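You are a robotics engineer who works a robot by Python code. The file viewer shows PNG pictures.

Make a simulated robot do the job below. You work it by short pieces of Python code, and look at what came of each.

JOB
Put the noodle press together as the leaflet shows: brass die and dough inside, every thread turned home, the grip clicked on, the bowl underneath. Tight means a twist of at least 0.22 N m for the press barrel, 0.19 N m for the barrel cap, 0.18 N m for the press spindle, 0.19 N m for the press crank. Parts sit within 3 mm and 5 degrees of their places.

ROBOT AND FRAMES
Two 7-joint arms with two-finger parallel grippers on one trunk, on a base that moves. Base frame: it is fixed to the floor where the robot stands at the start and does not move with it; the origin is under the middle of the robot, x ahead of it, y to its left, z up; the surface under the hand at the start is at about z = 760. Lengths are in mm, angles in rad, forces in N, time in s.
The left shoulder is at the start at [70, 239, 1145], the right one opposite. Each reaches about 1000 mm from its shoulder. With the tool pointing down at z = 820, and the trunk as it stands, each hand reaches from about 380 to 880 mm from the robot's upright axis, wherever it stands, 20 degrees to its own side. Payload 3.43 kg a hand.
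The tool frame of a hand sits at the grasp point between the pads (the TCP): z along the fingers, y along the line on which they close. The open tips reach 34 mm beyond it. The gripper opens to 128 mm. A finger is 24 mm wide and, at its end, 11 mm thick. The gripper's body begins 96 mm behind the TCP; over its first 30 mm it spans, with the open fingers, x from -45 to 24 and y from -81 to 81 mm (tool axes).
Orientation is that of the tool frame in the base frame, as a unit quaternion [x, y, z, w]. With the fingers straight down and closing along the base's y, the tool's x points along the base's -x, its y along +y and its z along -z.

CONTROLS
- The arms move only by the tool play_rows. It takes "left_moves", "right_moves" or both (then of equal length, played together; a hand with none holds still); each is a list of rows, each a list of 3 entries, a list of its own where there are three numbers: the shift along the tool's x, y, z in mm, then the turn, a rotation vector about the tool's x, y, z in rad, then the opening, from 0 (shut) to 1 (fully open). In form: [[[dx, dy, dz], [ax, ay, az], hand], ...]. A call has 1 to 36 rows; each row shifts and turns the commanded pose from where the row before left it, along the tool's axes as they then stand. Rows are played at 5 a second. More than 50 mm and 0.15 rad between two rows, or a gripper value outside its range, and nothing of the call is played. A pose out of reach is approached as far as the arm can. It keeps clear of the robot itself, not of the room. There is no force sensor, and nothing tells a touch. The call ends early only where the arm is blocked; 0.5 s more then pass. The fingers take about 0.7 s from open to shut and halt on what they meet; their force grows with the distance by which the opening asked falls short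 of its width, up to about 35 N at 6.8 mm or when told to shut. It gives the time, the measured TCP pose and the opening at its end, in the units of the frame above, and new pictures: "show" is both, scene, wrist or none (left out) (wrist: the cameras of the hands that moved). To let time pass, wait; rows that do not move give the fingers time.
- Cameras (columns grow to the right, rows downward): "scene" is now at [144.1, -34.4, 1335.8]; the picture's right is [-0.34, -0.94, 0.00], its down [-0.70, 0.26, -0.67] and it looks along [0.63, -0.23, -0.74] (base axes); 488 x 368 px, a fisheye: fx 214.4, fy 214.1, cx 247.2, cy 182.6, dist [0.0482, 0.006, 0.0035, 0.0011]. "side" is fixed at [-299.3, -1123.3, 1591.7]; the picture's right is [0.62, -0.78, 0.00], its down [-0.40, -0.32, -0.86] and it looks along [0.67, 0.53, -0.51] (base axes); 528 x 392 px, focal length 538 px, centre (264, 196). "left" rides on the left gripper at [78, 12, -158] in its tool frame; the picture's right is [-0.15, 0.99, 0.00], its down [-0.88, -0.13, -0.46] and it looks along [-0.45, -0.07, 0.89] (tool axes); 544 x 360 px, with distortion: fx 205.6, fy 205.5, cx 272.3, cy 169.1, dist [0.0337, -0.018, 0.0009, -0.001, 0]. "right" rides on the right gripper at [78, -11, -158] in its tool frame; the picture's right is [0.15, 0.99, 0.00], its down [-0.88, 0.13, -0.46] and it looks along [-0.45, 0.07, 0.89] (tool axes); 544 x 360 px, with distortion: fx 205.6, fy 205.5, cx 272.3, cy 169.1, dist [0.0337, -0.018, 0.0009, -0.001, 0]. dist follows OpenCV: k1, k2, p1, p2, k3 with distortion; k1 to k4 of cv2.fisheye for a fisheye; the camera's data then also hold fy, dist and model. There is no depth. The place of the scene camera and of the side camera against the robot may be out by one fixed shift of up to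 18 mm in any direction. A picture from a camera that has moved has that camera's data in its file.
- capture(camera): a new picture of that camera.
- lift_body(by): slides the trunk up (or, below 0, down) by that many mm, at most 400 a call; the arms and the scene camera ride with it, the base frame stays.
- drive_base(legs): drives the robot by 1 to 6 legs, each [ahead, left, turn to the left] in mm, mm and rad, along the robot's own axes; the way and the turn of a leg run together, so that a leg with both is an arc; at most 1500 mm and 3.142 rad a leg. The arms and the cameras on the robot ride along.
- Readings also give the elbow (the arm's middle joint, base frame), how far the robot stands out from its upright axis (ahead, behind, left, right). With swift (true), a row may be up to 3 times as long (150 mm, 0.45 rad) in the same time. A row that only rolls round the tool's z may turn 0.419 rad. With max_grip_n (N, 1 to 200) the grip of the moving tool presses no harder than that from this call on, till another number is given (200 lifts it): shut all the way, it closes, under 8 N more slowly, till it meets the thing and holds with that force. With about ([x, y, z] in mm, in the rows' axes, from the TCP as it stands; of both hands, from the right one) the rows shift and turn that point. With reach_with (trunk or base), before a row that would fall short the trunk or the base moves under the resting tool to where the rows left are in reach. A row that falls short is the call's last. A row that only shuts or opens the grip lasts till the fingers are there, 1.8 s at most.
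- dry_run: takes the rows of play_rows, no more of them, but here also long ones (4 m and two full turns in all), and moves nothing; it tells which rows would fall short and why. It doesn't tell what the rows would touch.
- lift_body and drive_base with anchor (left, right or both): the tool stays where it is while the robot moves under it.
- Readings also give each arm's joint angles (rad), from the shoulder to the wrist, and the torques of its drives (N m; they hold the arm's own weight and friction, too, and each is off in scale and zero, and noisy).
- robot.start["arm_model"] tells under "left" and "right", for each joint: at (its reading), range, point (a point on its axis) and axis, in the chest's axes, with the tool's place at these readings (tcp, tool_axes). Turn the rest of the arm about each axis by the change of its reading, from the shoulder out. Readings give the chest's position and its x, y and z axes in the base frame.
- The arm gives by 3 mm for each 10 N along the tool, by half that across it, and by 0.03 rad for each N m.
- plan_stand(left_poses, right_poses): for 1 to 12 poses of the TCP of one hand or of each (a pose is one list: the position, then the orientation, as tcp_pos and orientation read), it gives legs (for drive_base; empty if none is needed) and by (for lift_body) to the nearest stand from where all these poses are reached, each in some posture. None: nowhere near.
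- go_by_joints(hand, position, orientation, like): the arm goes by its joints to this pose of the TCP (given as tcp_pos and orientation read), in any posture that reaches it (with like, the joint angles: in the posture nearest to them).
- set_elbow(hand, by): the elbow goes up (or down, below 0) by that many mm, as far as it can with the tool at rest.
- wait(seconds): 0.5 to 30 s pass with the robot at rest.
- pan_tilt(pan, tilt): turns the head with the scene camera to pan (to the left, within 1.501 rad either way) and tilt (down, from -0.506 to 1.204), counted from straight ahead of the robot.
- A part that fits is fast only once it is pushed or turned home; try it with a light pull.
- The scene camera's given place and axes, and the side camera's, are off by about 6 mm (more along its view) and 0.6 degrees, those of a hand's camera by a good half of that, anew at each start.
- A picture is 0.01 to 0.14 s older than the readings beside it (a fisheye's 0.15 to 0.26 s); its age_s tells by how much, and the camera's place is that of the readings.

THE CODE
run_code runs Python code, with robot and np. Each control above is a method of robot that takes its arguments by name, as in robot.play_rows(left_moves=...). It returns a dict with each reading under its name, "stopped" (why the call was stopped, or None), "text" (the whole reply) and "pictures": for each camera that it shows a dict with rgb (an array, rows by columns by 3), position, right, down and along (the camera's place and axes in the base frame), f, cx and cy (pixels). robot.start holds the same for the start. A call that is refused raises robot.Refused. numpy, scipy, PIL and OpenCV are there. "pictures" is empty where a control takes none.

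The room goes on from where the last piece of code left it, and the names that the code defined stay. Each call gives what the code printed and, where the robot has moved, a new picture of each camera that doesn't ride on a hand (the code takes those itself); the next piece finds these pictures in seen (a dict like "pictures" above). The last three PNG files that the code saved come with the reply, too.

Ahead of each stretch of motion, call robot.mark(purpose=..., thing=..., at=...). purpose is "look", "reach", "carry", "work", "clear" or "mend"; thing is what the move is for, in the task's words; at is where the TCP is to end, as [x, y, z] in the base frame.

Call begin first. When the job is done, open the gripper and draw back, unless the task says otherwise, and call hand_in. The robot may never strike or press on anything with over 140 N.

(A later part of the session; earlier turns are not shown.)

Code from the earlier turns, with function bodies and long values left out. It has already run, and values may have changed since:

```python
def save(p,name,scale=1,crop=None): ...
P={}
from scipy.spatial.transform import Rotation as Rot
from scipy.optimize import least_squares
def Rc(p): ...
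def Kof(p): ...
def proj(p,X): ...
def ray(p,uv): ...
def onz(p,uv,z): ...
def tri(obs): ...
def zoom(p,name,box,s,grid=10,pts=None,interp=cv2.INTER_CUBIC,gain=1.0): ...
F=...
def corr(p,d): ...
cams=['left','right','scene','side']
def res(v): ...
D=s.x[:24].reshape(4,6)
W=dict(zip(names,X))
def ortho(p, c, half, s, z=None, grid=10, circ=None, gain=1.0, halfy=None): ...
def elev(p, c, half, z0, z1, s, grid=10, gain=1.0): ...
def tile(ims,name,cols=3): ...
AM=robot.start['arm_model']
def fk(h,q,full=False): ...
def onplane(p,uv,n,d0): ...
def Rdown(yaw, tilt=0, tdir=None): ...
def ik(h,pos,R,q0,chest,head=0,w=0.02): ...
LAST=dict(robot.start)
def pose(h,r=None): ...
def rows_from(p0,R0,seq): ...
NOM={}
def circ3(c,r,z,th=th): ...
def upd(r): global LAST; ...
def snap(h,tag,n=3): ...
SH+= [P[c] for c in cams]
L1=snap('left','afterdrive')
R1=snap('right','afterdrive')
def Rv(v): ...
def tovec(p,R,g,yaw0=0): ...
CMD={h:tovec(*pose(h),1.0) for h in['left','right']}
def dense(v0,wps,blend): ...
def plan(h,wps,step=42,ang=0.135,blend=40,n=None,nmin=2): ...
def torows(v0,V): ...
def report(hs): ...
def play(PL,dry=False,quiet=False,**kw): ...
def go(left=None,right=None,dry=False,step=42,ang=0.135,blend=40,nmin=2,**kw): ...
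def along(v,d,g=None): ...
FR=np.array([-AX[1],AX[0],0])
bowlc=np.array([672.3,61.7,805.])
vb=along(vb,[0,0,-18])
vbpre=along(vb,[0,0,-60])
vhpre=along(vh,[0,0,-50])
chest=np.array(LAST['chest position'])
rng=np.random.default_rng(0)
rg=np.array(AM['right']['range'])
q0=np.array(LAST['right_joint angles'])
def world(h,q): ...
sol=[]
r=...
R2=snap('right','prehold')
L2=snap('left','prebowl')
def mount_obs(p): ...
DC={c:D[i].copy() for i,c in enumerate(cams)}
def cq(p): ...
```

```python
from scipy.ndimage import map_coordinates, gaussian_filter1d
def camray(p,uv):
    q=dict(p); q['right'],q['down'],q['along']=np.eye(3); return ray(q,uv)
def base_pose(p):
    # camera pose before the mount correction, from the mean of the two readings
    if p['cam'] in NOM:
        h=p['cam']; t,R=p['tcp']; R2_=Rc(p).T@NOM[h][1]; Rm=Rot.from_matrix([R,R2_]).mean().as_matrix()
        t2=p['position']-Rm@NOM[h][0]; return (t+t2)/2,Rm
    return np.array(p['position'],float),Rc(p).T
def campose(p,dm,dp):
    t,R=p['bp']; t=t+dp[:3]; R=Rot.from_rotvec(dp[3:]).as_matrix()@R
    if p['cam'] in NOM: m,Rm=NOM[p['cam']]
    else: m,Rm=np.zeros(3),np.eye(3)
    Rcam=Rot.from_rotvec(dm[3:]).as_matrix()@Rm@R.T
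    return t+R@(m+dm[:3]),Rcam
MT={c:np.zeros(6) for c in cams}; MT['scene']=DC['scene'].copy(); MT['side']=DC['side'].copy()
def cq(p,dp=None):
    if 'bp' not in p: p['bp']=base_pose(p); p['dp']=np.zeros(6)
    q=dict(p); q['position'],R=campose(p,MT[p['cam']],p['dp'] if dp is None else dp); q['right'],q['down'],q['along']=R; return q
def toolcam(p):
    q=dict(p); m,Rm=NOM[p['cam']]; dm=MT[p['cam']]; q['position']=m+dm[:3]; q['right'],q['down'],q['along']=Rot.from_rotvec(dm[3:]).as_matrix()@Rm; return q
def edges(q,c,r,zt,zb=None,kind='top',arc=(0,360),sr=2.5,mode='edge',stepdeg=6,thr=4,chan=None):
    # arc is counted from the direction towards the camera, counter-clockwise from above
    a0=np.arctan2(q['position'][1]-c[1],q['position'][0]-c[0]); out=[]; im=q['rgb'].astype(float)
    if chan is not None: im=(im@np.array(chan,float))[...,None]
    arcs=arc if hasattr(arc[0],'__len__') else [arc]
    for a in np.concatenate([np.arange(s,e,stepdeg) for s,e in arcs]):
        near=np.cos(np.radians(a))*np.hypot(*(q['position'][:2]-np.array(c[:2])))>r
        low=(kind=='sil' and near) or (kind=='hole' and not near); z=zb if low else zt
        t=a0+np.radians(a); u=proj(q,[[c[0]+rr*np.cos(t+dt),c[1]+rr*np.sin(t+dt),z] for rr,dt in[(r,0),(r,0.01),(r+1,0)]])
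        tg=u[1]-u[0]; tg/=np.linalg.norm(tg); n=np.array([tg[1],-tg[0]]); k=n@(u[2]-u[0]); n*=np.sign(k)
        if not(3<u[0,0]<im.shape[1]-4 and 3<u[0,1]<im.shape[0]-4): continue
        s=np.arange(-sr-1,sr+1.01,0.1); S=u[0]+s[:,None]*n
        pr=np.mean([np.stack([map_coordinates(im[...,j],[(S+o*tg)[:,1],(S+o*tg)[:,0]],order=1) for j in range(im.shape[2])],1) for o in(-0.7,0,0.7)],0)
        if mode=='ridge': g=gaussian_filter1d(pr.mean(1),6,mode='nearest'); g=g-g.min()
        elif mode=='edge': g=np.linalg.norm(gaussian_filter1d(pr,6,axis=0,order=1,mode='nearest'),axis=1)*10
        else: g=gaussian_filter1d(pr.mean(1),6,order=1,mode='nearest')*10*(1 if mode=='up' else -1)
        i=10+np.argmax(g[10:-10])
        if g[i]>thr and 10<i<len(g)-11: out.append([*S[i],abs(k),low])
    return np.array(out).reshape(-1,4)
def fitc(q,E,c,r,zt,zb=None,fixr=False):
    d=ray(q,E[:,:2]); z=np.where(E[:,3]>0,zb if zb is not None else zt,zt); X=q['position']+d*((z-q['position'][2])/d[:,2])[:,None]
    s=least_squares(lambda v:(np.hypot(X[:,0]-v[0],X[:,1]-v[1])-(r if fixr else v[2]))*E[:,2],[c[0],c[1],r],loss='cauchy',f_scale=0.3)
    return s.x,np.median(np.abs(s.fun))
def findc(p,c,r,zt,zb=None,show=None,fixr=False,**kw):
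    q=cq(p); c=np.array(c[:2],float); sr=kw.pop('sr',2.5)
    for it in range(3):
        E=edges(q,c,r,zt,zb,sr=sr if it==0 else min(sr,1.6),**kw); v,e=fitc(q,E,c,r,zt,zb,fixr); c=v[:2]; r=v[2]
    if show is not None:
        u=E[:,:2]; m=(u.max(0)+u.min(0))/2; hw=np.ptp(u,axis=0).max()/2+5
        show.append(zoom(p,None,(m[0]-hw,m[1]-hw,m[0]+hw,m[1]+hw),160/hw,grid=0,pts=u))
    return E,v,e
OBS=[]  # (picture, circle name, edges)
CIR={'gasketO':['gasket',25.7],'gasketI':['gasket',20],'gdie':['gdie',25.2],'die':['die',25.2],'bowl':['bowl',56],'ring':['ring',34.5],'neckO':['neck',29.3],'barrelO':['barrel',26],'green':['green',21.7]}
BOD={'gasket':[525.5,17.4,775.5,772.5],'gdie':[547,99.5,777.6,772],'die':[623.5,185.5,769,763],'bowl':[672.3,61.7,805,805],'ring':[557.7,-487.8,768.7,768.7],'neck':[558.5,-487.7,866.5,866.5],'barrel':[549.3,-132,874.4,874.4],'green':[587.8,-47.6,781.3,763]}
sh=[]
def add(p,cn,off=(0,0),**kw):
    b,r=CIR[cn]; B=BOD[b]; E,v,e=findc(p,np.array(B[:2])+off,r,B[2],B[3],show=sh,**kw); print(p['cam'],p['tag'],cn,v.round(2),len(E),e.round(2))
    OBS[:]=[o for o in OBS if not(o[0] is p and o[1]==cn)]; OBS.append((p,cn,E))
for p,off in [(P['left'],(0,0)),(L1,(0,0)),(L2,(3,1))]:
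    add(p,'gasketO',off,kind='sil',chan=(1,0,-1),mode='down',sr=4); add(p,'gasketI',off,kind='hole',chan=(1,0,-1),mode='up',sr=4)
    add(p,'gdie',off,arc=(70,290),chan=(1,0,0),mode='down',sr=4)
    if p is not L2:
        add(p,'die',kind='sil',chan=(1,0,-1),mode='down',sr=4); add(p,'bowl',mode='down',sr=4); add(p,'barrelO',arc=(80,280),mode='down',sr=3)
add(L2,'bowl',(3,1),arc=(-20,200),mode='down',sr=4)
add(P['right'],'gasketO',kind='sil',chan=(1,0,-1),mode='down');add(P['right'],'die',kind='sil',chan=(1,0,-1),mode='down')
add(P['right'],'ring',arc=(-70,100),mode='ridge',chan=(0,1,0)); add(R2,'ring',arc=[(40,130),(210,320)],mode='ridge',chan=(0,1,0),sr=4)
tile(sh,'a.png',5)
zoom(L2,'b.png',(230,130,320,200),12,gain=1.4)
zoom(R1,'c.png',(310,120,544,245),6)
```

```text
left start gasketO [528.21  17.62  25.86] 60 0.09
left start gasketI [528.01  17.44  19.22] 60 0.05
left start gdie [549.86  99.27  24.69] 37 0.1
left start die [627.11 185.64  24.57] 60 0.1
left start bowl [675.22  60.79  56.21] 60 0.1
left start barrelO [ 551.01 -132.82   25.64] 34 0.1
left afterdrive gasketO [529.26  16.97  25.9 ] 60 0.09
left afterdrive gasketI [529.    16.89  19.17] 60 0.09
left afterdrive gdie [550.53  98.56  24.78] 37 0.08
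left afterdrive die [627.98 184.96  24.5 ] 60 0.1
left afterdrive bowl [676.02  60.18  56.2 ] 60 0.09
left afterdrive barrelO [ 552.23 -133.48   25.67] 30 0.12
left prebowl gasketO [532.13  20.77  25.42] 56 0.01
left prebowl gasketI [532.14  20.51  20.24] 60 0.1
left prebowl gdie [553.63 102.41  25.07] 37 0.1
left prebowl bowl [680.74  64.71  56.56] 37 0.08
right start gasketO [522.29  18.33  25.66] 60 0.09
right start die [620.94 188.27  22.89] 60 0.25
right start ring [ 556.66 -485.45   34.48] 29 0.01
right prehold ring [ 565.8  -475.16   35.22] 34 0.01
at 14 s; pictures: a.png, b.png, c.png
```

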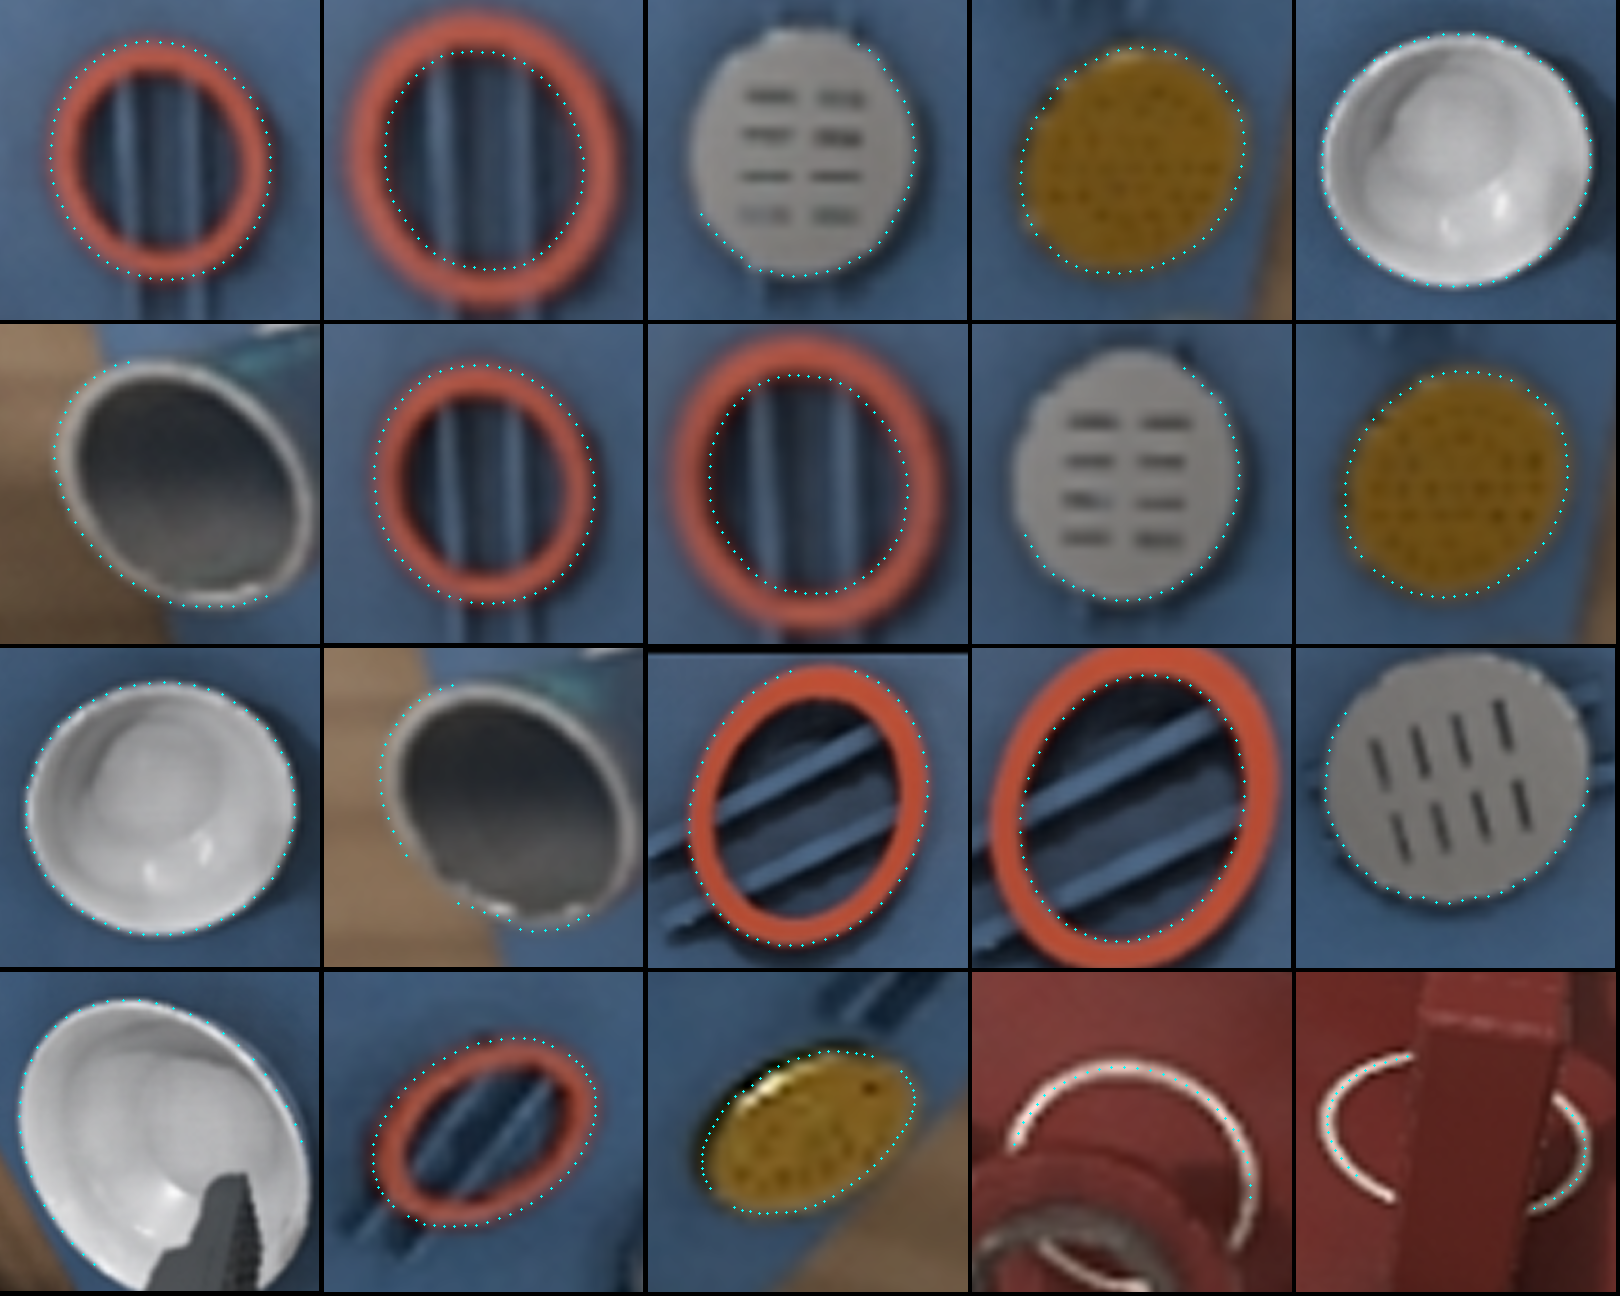

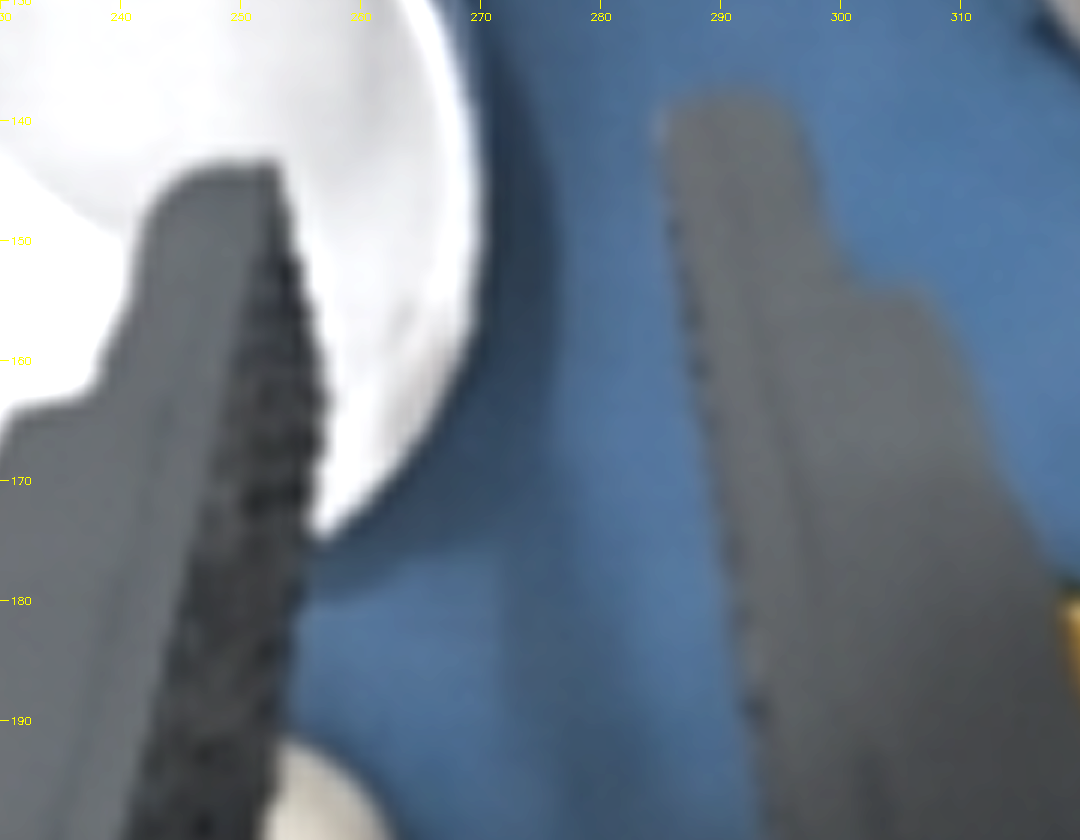

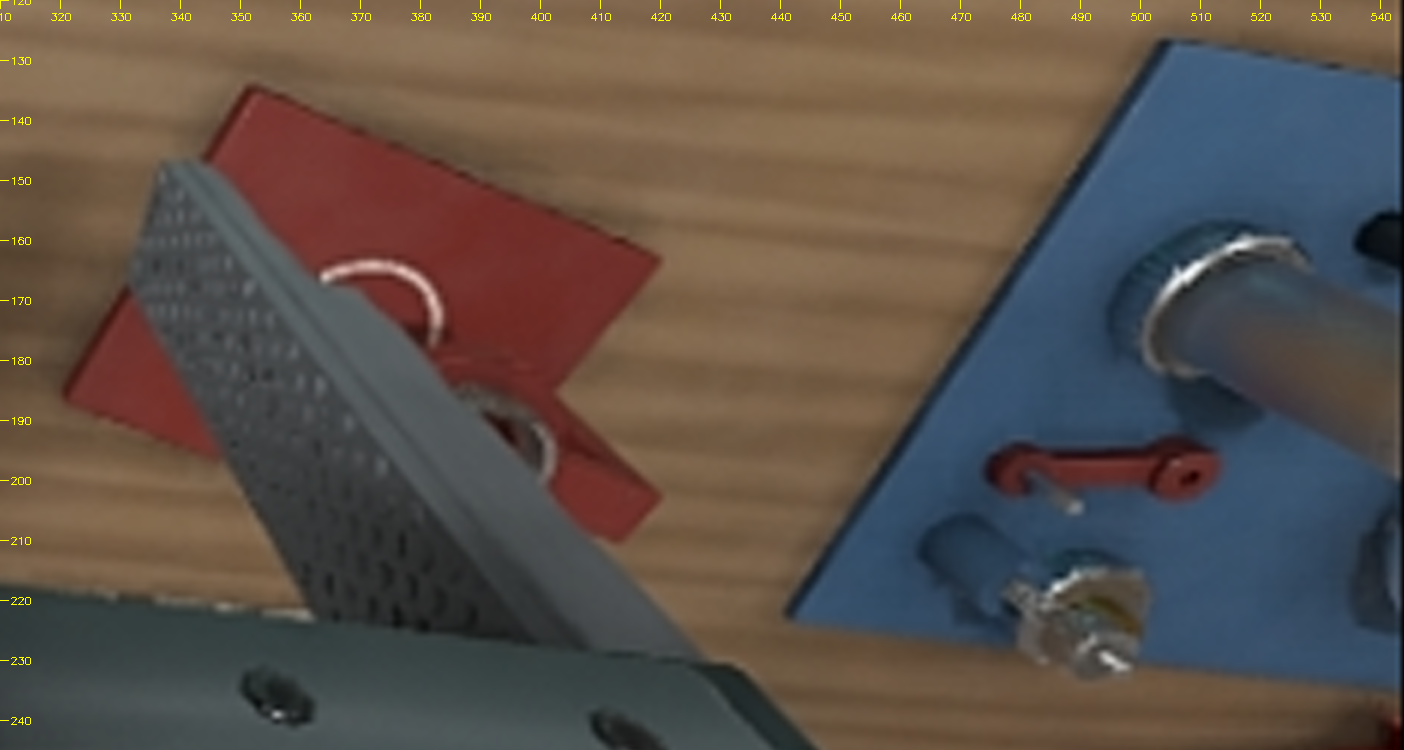

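```python
PT=[]  # (picture,name,uv,sigma)
for n in ['A','B','D','S1','S2','S3','neck','crankhub','crankpin','spintop','captop','griptop','doughtop']:
    for c,uv in F[n].items(): PT.append((P[c],n,uv,0.5))
for n,uv in dict(S1=(207,164.8),S4=(325.2,181),S2=(234.8,92.2),S3=(314.3,104.3),A=(179.8,57.5),crankhub=(251.9,40.3),crankpin=(259.5,41),spintop=(280.6,18.2)).items(): PT.append((R2,n,uv,0.5))
for n,uv in dict(S1=(352,134.3),S2=(420.3,163.3),S4=(321,185.5),A=(505.3,126.7),D=(442.3,222.7),crankhub=(508,199.4),crankpin=(489.2,204.6),spintop=(497,231.5)).items(): PT.append((R1,n,uv,0.5))
PT.append((P['side'],'S4',(327.3,268),0.5)); W['S4']=W['S1']+W['S3']-W['S2']
PT.append((P['side'],'ringc',F['ring']['side'],0.5)); W['ringc']=W['ring'].copy()
PW={n:W[n].copy() for n in set(o[1] for o in PT)}
FING={'left':[(1,-1,127.8,(206.8,150.2)),(-1,-1,127.8,(212.7,170.5)),(1,1,127.8,(333.9,132.5)),(-1,1,127.8,(334,154.3)),(1,-1,30.9,(253,143)),(-1,-1,30.9,(257.3,163)),(1,1,30.9,(285,138.7))],
      'right':[(1,-1,128.2,(210,129.5)),(-1,-1,128.2,(210.2,150.5)),(1,1,128.2,(336.5,147.2)),(-1,1,128.2,(331.2,167.3))]}
OBS[:]=[o for o in OBS if not(o[0] is P['right'] and o[1]=='die')]
FG=np.array([11.3,0,33.5]); ODO=np.zeros(3)
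def bundle(sp=(0.6,0.002),verbose=True,extra=None):
    global FG,ODO
    pics=[p for p in SH if any(o[0] is p for o in OBS+PT)]
    for p in pics: cq(p)
    pn=sorted(set(o[1] for o in PT)); cn=sorted(set(o[1] for o in OBS)); bn=sorted(set(CIR[c][0] for c in cn))
    v0=np.r_[np.concatenate([MT[c] for c in cams]),FG,ODO,np.concatenate([p['dp'] for p in pics]),np.concatenate([PW[n] for n in pn]),[CIR[c][1] for c in cn],np.concatenate([BOD[b][:3] for b in bn])]
    rays=[camray(o[0],o[2][:,:2]) for o in OBS]; prays=[camray(o[0],o[2])[0] for o in PT]
    frays={h:[camray(P[h],f[3])[0] for f in FING[h]] for h in FING}
    pi={id(p):i for i,p in enumerate(pics)}; th={b:BOD[b][2]-BOD[b][3] for b in bn}
    def un(v):
        k=30; M=dict(zip(cams,v[:24].reshape(4,6))); dp=v[k:k+6*len(pics)].reshape(-1,6); k+=6*len(pics)
        X=dict(zip(pn,v[k:k+3*len(pn)].reshape(-1,3))); k+=3*len(pn); r=dict(zip(cn,v[k:k+len(cn)])); k+=len(cn)
        return M,v[24:27],v[27:30],dp,X,r,dict(zip(bn,v[k:].reshape(-1,3)))
    def f(v,parts=False):
        M,fg,od,dp,X,r,B=un(v); out=[]; det=[]
        for c in cams: s=(3,0.006) if c in NOM else (10,0.011); out+=[M[c][:3]/s[0],M[c][3:]/s[1]]
        out+=[(fg-[11.5,0,33.5])/[1,1,0.7],od/[3,3,0.004]]; CP=[]
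        for p,d in zip(pics,dp):
            if p['tag']=='start' and p['cam']!='side':
                t=p['bp'][0]; d=d-np.r_[od[0]-od[2]*t[1],od[1]+od[2]*t[0],0,0,0,od[2]]
            s=p.get('sp',sp) if p['cam']!='side' else (0.01,1e-5)
            out+=[d[:3]/s[0],d[3:]/s[1]]
        CP=[campose(p,M[p['cam']],d) for p,d in zip(pics,dp)]
        def rob(e): return np.sign(e)*np.sqrt(4*np.log1p(e*e/4))
        for o,d in zip(PT,prays):
            t,R=CP[pi[id(o[0])]]; c=R@(X[o[1]]-t); e=(c[:2]/c[2]-d[:2]/d[2])*o[0]['f']*(d[2]**1.5 if o[0]['cam']=='scene' else 1); out.append(rob(e/o[3])); det.append((o[0]['cam'],o[0]['tag'],o[1],e))
        for o,d in zip(OBS,rays):
            t,R=CP[pi[id(o[0])]]; b=CIR[o[1]][0]; E=o[2]; dd=d@R; z=B[b][2]-E[:,3]*th[b]; Y=t+dd*((z-t[2])/dd[:,2])[:,None]
            e=(np.hypot(Y[:,0]-B[b][0],Y[:,1]-B[b][1])-r[o[1]])*E[:,2]; out.append(rob(e/0.3)*np.sqrt(8/len(e))); det.append((o[0]['cam'],o[0]['tag'],o[1],np.array([np.median(e),np.median(np.abs(e))])))
        for h in FING:
            R=Rot.from_rotvec(M[h][3:]).as_matrix()@NOM[h][1]; t=NOM[h][0]+M[h][:3]
            for g,d in zip(FING[h],frays[h]):
                c=R@(np.array([g[0]*fg[0],g[1]*(g[2]/2+fg[1]),fg[2]])-t); e=(c[:2]/c[2]-d[:2]/d[2])*205; out.append(e/0.5); det.append((h,'finger',g[:3],e))
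        out.append([(X['A'][2]-X['B'][2])/0.3,(X['A'][2]-X['D'][2])/0.3]+[(X['S1'][2]-X[k][2])/0.3 for k in['S2','S3','S4']]+[(X['S1'][2]-B['ring'][2])/0.5])
        out+=[(X['ringc']-B['ring'])/0.1,(X['neck'][:2]-B['ring'][:2])/0.2,((X['S1']+X['S2']+X['S3']+X['S4'])[:2]/4-B['ring'][:2])/0.5]
        out+=[[(B[b][2]-BOD[b][2])/10 for b in bn]]
        if extra: out.append(extra(X,r,B))
        return det if parts else np.concatenate(out)
    s=least_squares(f,v0,x_scale='jac',max_nfev=25)
    M,FG,ODO,dp,X,r,B=un(s.x); MT.update(M); PW.update(X)
    for p,d in zip(pics,dp): p['dp']=d.copy()
    for c in cn: CIR[c][1]=r[c]
    for b in bn: BOD[b]=[*B[b],B[b][2]-th[b]]
    print('cost',s.cost.round(1),'finger',FG,'odo',ODO)
    for c in cams: print(c,MT[c][:3].round(2),(MT[c][3:]*1000).round(1))
    if verbose:
        for p in pics: print('  ',p['cam'],p['tag'],p['dp'][:3].round(1),(p['dp'][3:]*1000).round(1))
        print({n:PW[n].round(1).tolist() for n in pn}); print({b:np.round(BOD[b][:3],1).tolist() for b in bn}); print({c:round(float(CIR[c][1]),2) for c in cn})
        for d in f(s.x,True):
            if np.abs(d[3]).max()>(0.9 if d[2] in PW or d[1]=='finger' else 0.3): print('   res',d[:3],d[3].round(2))
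bundle()
```

```text
cost 70.6 finger [11.577  0.61  33.358] odo [ 0.937  1.57  -0.001]
left [ 1.74  2.4  -5.94] [-1.4  0.2  2.7]
right [ 0.92 -1.1  -7.41] [ 5.1  3.2 -1.6]
scene [ 0.35 10.25 -2.42] [ 6.4 -0.6 -5.5]
side [-6.38  6.5   3.07] [ 2.6 -2.3 -2.3]
   left start [1.2 0.7 0.1] [-1.5  0.2 -0.1]
   right start [0.2 1.1 0.2] [ 0.3  0.4 -2. ]
   scene start [ 0.9  1.4 -0. ] [ 0.2  0.2 -1.5]
   side start [-0.  0. -0.] [-0.  0. -0.]
   left afterdrive [0.1 0.5 0.2] [ 1.3 -0.4 -0.2]
   right afterdrive [0.2 0.4 0.1] [ 0.  -0.   0.4]
   right prehold [ 0.1 -0.3 -0.6] [-0.9  0.6 -0.3]
   left prebowl [-0.5 -0.6  0. ] [-0.2  0.1 -0.9]
{'A': [438.7, -187.7, 766.4], 'B': [512.9, 243.5, 766.4], 'D': [729.5, -237.5, 766.4], 'S1': [447.0, -546.1, 773.4], 'S2': [526.1, -365.1, 773.2], 'S3': [669.8, -428.9, 773.4], 'S4': [590.3, -609.3, 773.4], 'captop': [717.8, -113.1, 801.8], 'crankhub': [637.9, -100.9, 781.8], 'crankpin': [637.4, -170.8, 802.1], 'doughtop': [731.3, 173.4, 841.5], 'griptop': [523.3, -58.4, 808.4], 'neck': [558.7, -487.2, 871.5], 'ringc': [558.7, -487.2, 773.9], 'spintop': [680.2, -179.8, 853.7]}
{'barrel': [551.0, -133.5, 875.5], 'bowl': [673.1, 63.5, 812.9], 'die': [627.0, 189.4, 769.2], 'gasket': [527.0, 19.6, 780.8], 'gdie': [548.4, 101.4, 782.9], 'ring': [558.7, -487.2, 773.9]}
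{'barrelO': 26.03, 'bowl': 55.78, 'die': 24.85, 'gasketI': 19.87, 'gasketO': 25.59, 'gdie': 24.89, 'ring': 34.4}
   res ('right', 'afterdrive', 'S1') [0.88 0.98]
   res ('right', 'afterdrive', 'S4') [0.23 1.37]
   res ('left', 'start', 'gasketI') [-0.32  0.32]
   res ('left', 'afterdrive', 'gasketI') [-0.37  0.37]
   res ('left', 'prebowl', 'gasketI') [0.36 0.36]
   res ('left', 'finger', (-1, -1, 30.9)) [-0.01  0.91]
at 14 s; pictures: none, as the robot has not moved
```

```python
bowlc=np.array([673.1,63.5,812.])
vb=np.r_[bowlc+FR*53.5-[0,1.0,0],66.7,-20*FR[:2],0.24]; vb=along(vb,[0,0,-18])
robot.mark(purpose='reach',thing='bowl',at=vb[:3].round().tolist())
go(left=[vb],step=22)
L3=snap('left','atbowl')
go(left=[along(vb,[0,0,0],0)],nmin=1,max_grip_n=30,step=22) if False else None
def grip(h,g,**kw):
    r=robot.play_rows(**{h+'_moves':[[[0,0,0],[0,0,0],float(g)]]},**kw); upd(r); CMD[h][6]=g; report([h])
save(L3,'a.png',2)
E,v,e=findc(L3,bowlc,56,812.5,arc=(-20,200),mode='down',sr=4); print(v,e)
```

```text
left cmd [618.29  86.06 828.91  66.7   18.37  -7.9    0.24] err [-0.89  0.24  2.99 -0.22  0.02 -0.01] w 31.0 
   q [ 1.23  1.35 -1.45  2.02 -1.9   1.11 -1.07] tau [13.23, 6.07, 7.54, 2.76, -0.03, -0.47, -0.29] chestz 1148.9 t 15.1
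Traceback (most recent call last):
  File "code18", line 11, in <module>
    E,v,e=findc(L3,bowlc,56,812.5,arc=(-20,200),mode='down',sr=4); print(v,e)
          ~~~~~^^^^^^^^^^^^^^^^^^^^^^^^^^^^^^^^^^^^^^^^^^^^^^^^^^
  File "code16", line 49, in findc
    E=edges(q,c,r,zt,zb,sr=sr if it==0 else min(sr,1.6),**kw); v,e=fitc(q,E,c,r,zt,zb,fixr); c=v[:2]; r=v[2]
                                                                   ~~~~^^^^^^^^^^^^^^^^^^^^
  File "code16", line 43, in fitc
    d=ray(q,E[:,:2]); z=np.where(E[:,3]>0,zb if zb is not None else zt,zt); X=q['position']+d*((z-q['position'][2])/d[:,2])[:,None]
  File "code2", line 28, in ray
    n=cv2.undistortPointsIter(uv.reshape(-1,1,2),Kof(p),np.array(p['dist'],float),None,None,(cv2.TERM_CRITERIA_COUNT|cv2.TERM_CRITERIA_EPS,50,1e-9)).reshape(-1,2)
      ~~~~~~~~~~~~~~~~~~~~~~~^^^^^^^^^^^^^^^^^^^^^^^^^^^^^^^^^^^^^^^^^^^^^^^^^^^^^^^^^^^^^^^^^^^^^^^^^^^^^^^^^^^^^^^^^^^^^^^^^^^^^^^^^^^^^^^^^^^^^^^
cv2.error: OpenCV(4.12.0) /io/opencv/modules/calib3d/src/undistort.dispatch.cpp:347: error: (-215:Assertion failed) CV_IS_MAT(_src) && CV_IS_MAT(_dst) && (_src->rows == 1 || _src->cols == 1) && (_dst->rows == 1 || _dst->cols == 1) && _src->cols + _src->rows - 1 == _dst->rows + _dst->cols - 1 && (CV_MAT_TYPE(_src->type) == CV_32FC2 || CV_MAT_TYPE(_src->type) == CV_64FC2) && (CV_MAT_TYPE(_dst->type) == CV_32FC2 || CV_MAT_TYPE(_dst->type) == CV_64FC2) in function 'cvUndistortPointsInternal'
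at 15 s; pictures: scene, side, a.png
```

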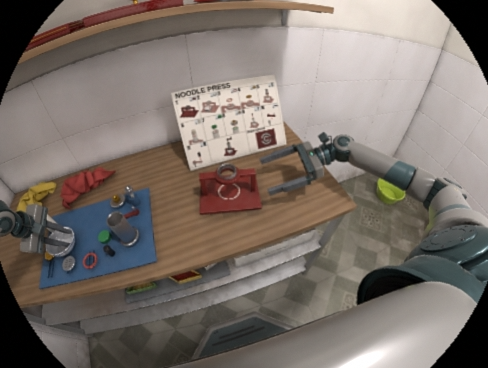

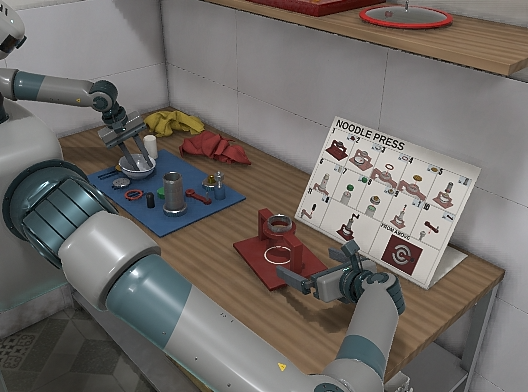

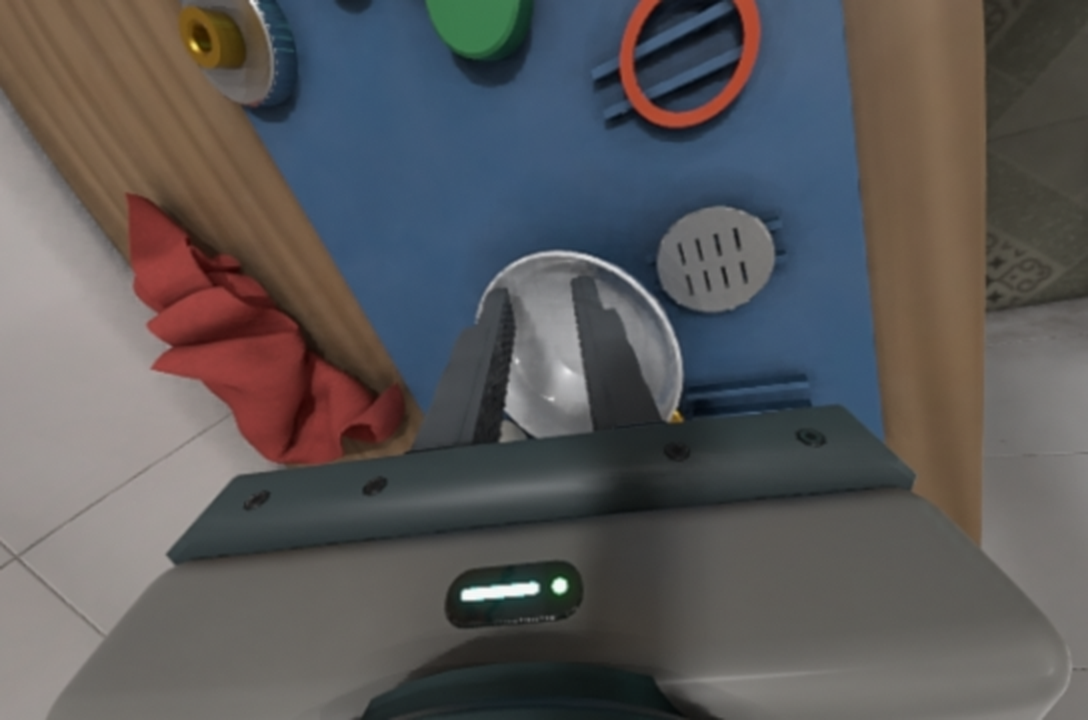

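```python
S3=snap('side','atbowl'); C3=snap('scene','atbowl'); R3=snap('right','atbowl')
tile([zoom(S3,None,(90,110,190,200),7.5,gain=1.3),zoom(C3,None,(10,190,110,280),7.5,gain=1.3)],'a.png',2)
zoom(R3,'b.png',(170,0,310,75),10)
zoom(L3,'c.png',(220,110,360,230),9,gain=1.3)
print(LAST['text'])
```

```text
time_s: 15.1
left_tcp_pos: [617.4, 86.3, 831.9]
left_orientation: [-0.54, 0.824, -0.145, 0.096]
left_width: 31.0
left_joint angles: [1.232, 1.346, -1.449, 2.025, -1.901, 1.107, -1.068]
left_joint torques: [13.23, 6.07, 7.54, 2.76, -0.03, -0.47, -0.29]
left_elbow: [300.9, 349.1, 1108.9]
right_tcp_pos: [499.3, -625.2, 846.3]
right_orientation: [0.683, 0.452, 0.478, -0.316]
right_width: 128.2
right_joint angles: [0.482, 1.11, -0.709, 1.747, 2.335, -0.89, 1.735]
right_joint torques: [14.35, 16.49, 9.15, 0.69, 0.67, 0.33, -0.2]
right_elbow: [81.0, -893.7, 972.7]
left joints allow a turn about the tool's z of: [1.92, -4.014]
trunk travel left (down, up): [-626.0, 314.0]
robot x, y, heading: [-2.0, -256.3, -0.171]
stands out: [636.0, 299.0, 724.0, 697.0]
chest position: [2.8, -258.5, 1148.9]
chest axes: [[0.9853, -0.1711, -0.0028], [0.1711, 0.9853, 0.0], [0.0028, -0.0005, 1.0]]
head pan, tilt: [-0.351, 0.834]
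at 15 s; pictures: a.png, b.png, c.png
```

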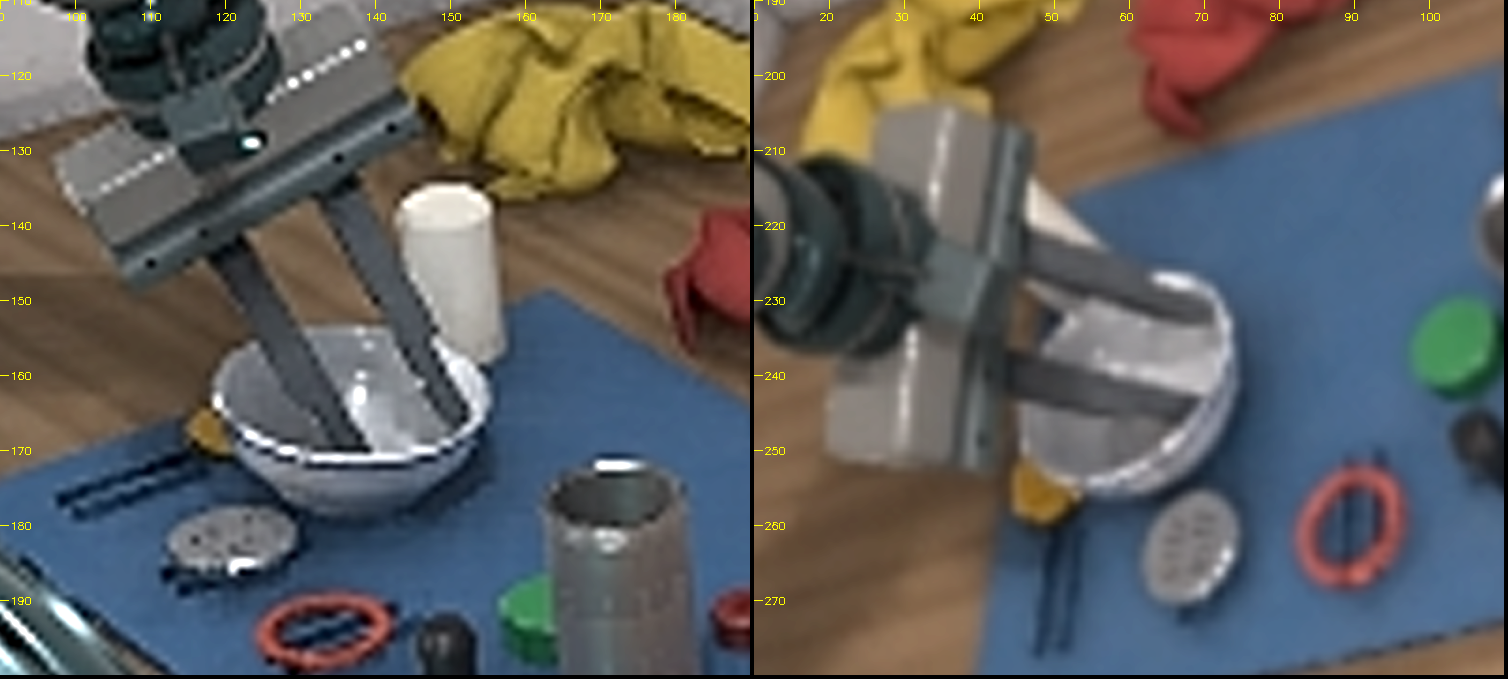

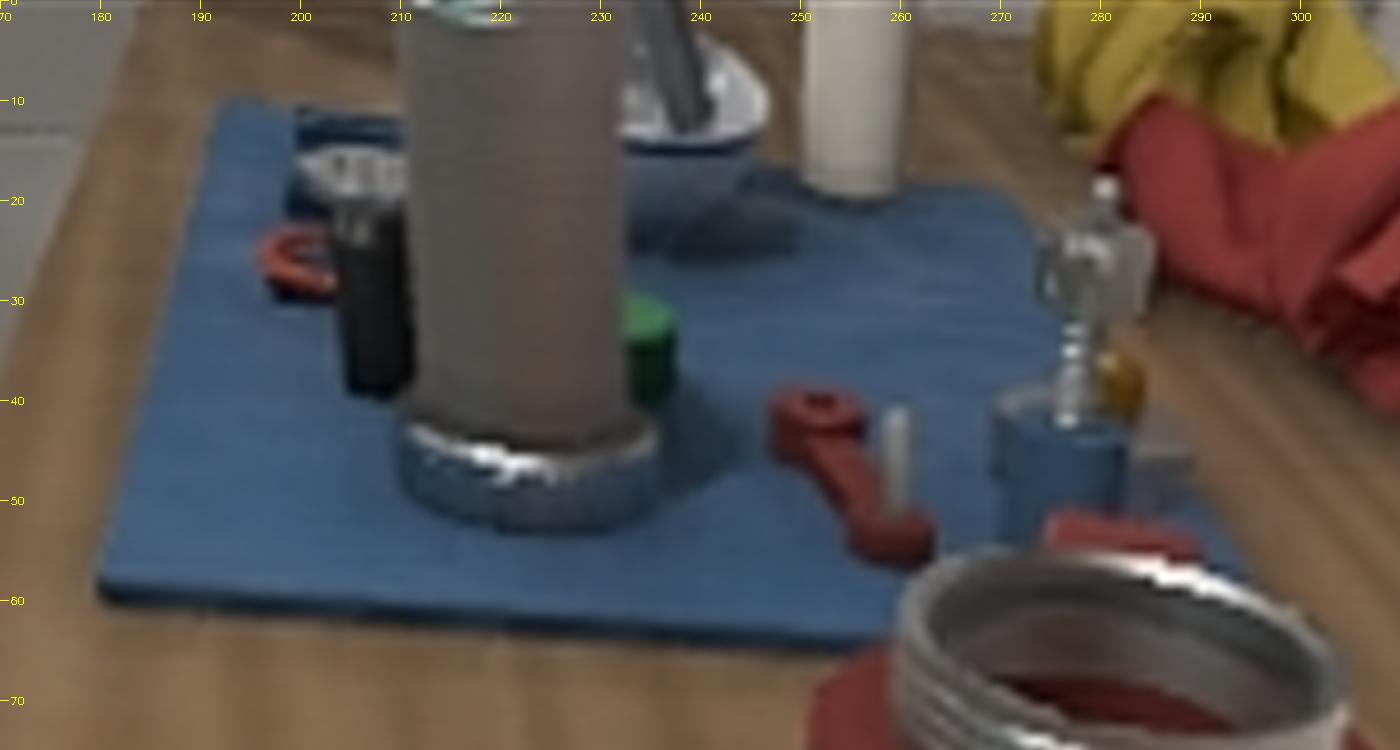

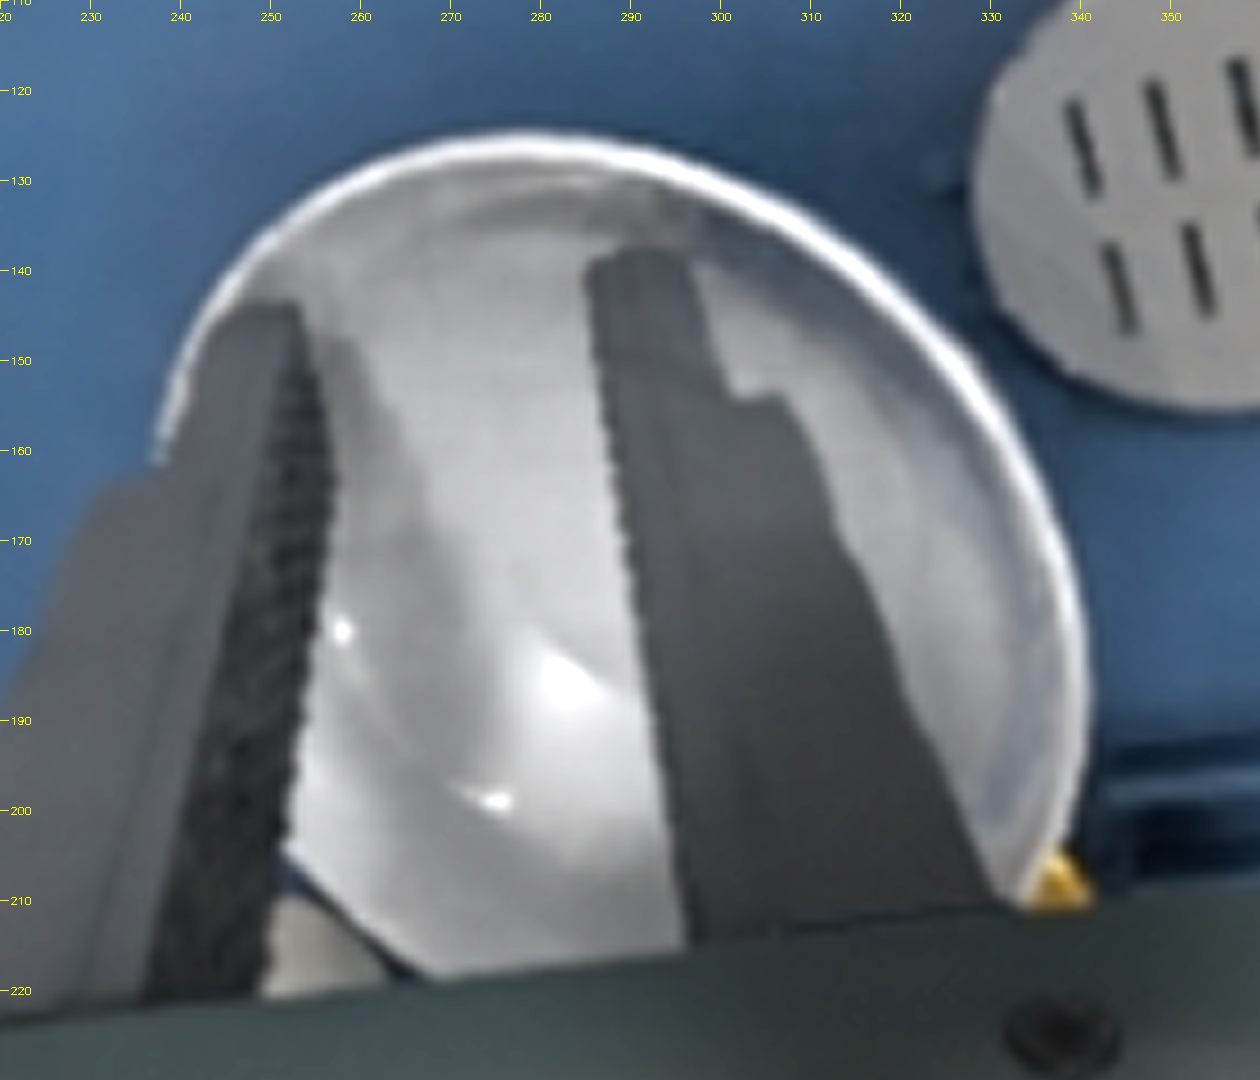

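```python
t,R=pose('left')
tips=[t+R@np.array([x,s*y,z]) for s in(-1,1) for x in(-12,12) for y in(15.5,26.5) for z in (34,)]
print(np.round(tips,1))
old=circ3(bowlc,56,812)
sh=[]
for z in [806,812,818]:
    E,v,e=findc(L3,[622,110],56,z,arc=(-80,75),mode='ridge',sr=8,show=sh); print(z,v,e)
new=circ3(v,56,812)
tile([zoom(S3,None,(105,135,185,190),10,gain=1.3,pts=proj(cq(S3),np.vstack([old,tips]))),zoom(L3,None,(180,110,360,230),4.5,gain=1.3,pts=proj(cq(L3),np.vstack([old,tips])))]+sh,'a.png',2)
for n,r_,z in [('gasketO',25.6,780.8),('gdie',24.9,782.9)]:
    b=BOD[CIR[n][0]]; print(n,b,findc(L3,b,r_,b[2],b[3],kind='sil' if n=='gasketO' else 'top',chan=(1,0,-1) if n=='gasketO' else (1,0,0),mode='down',sr=4)[1:])
```

```text
[[646.2  86.9 805.3]
 [655.7  82.8 809. ]
 [636.7  64.9 805.2]
 [646.1  60.8 809. ]
 [619.5  98.5 794.7]
 [610.1 102.7 790.9]
 [610.   76.5 794.6]
 [600.5  80.6 790.9]]
806 [626.752 110.478  53.322] 0.2291855593319424
812 [630.459 111.579  59.026] 0.26088893322360895
818 [620.576 106.535  50.806] 0.28097334719658573
gasketO [np.float64(527.0314373535757), np.float64(19.63423559463741), np.float64(780.7886403762095), np.float64(777.7886403762095)] (array([527.297,  20.616,  25.231]), np.float64(0.010667006273264187))
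gdie [np.float64(548.4200796231013), np.float64(101.3625492342433), np.float64(782.8959902908767), np.float64(777.2959902908767)] (array([548.536, 101.587,  24.931]), np.float64(0.10529724470603377))
at 15 s; pictures: a.png
```

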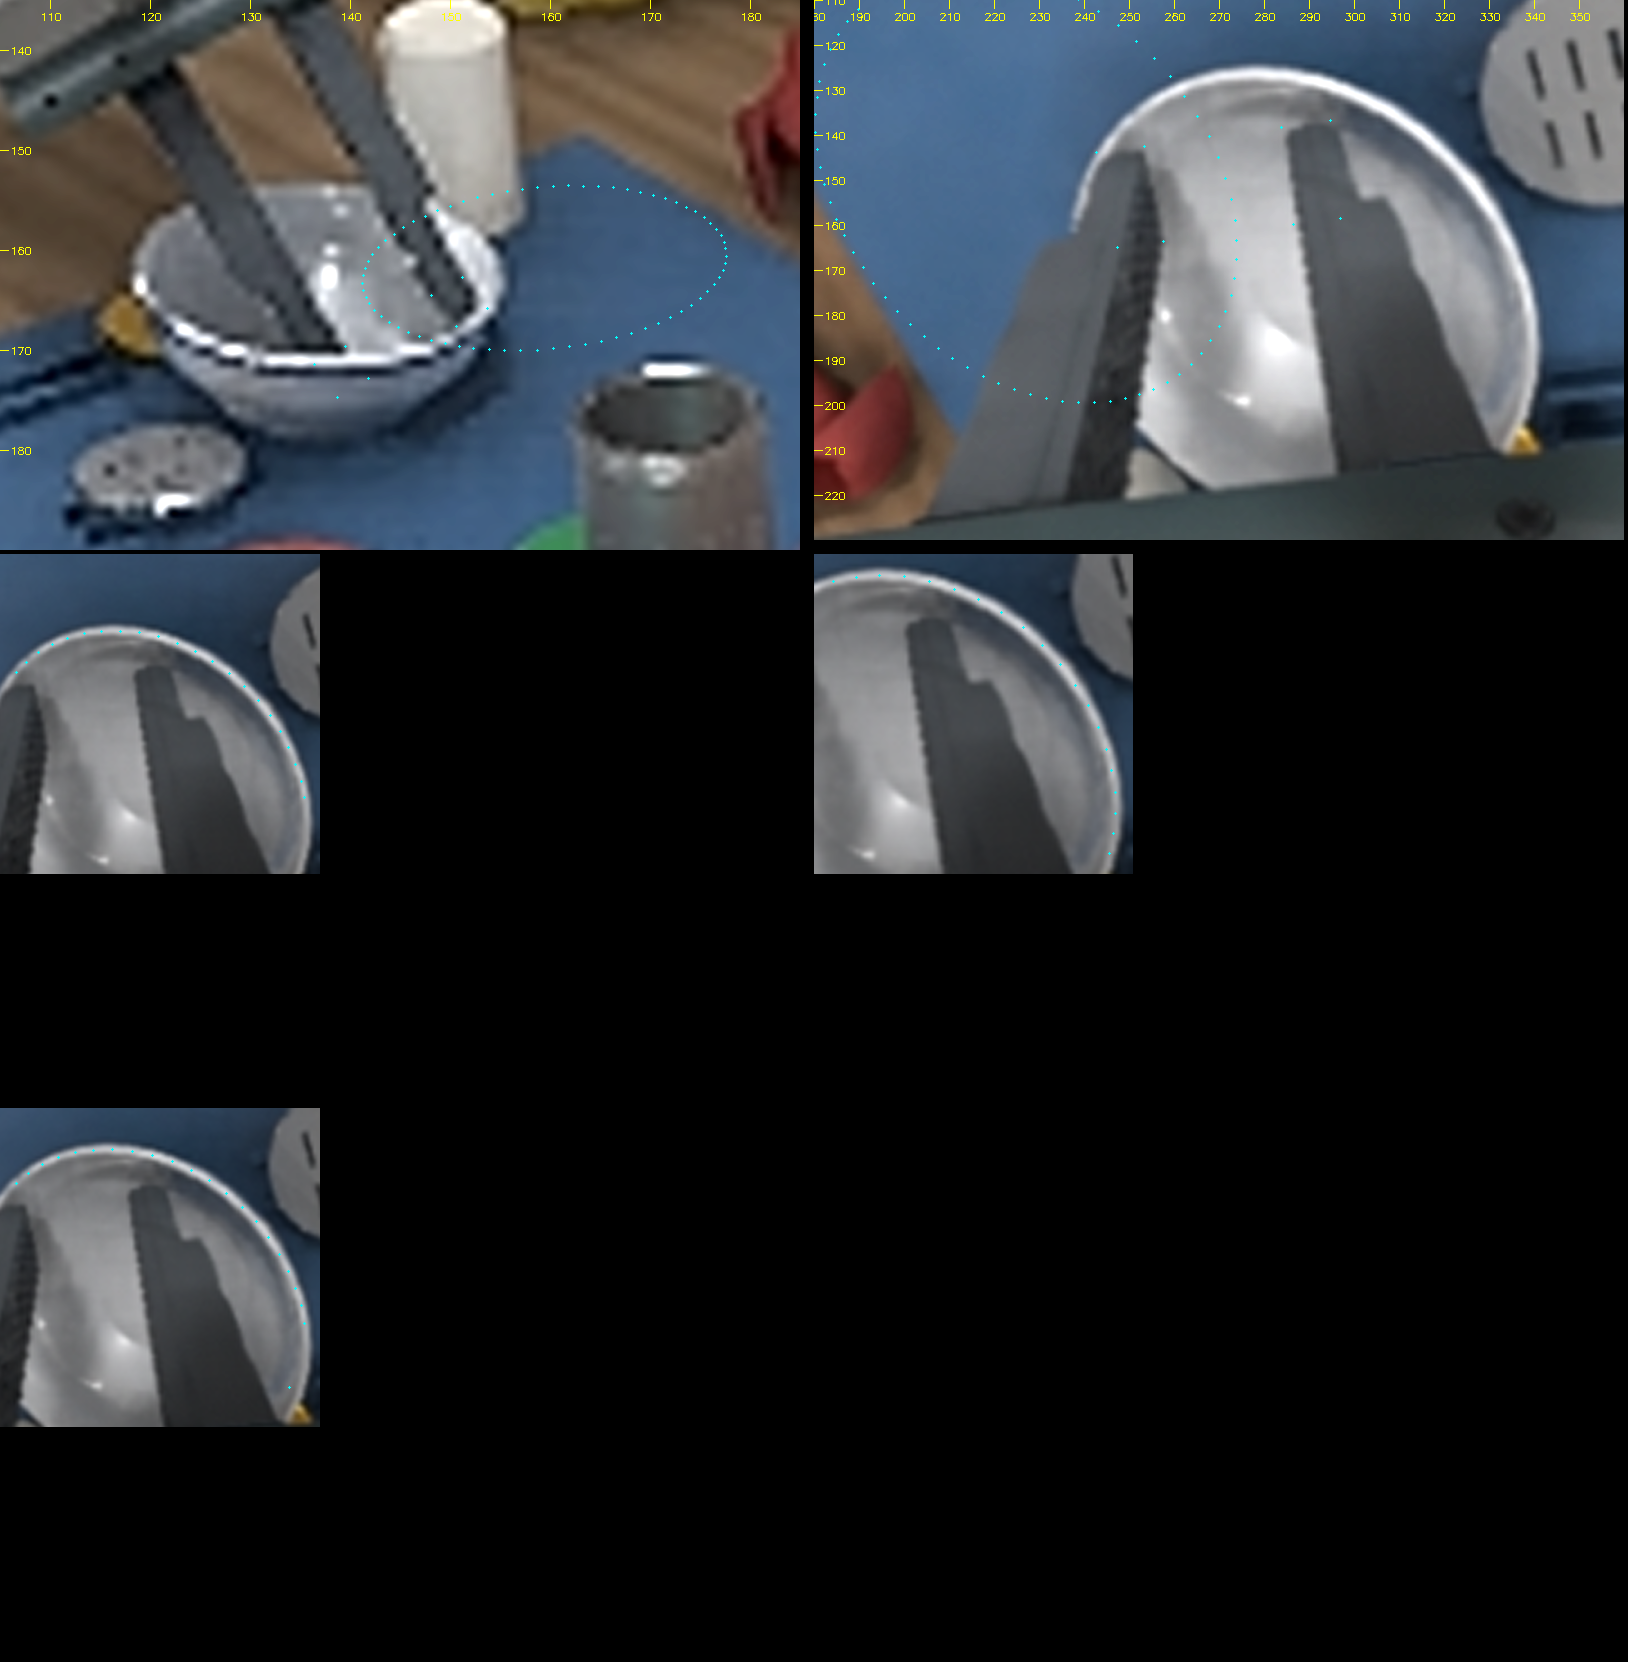

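```python
bowlc=np.array([625.,110,812]); dd=np.array([np.cos(np.radians(148)),np.sin(np.radians(148)),0])
vb=np.r_[bowlc+dd*53.5,58,-20*dd[:2],0.24]; vb=along(vb,[0,0,-18])
robot.mark(purpose='mend',thing='bowl',at=vb[:3].round().tolist())
v1=CMD['left']+[-8,5,36,0,0,0,0]
go(left=[v1,along(vb,[0,0,-42]),along(vb,[0,0,-34])],step=20,blend=18)
L4=snap('left','prebowl2'); S4=snap('side','prebowl2')
sh=[]
E,v,e=findc(L4,bowlc,56,812.5,arc=(-20,120),mode='down',sr=6,show=sh,fixr=True); print(v,e)
E,v,e=findc(S4,bowlc,56,812.5,arc=(-60,180),mode='ridge',sr=2,show=sh,fixr=True); print(v,e)
tile(sh,'b.png')
save(L4,'a.png',2)
```

```text
left cmd [564.55 147.78 860.86  58.    16.96 -10.6    0.24] err [ 0.15  0.82  1.94 -0.08  0.02  0.12] w 30.9 
   q [ 1.23  1.56 -1.41  2.09 -1.73  1.07 -1.4 ] tau [8.97, 6.45, 7.94, 3.22, 0.09, -0.68, -0.28] chestz 1148.8 t 17.1
[623.296 115.647  56.   ] 0.08422002368794751
[622.71  118.183  56.   ] 0.22838141259923478
at 17 s; pictures: scene, side, b.png, a.png
```

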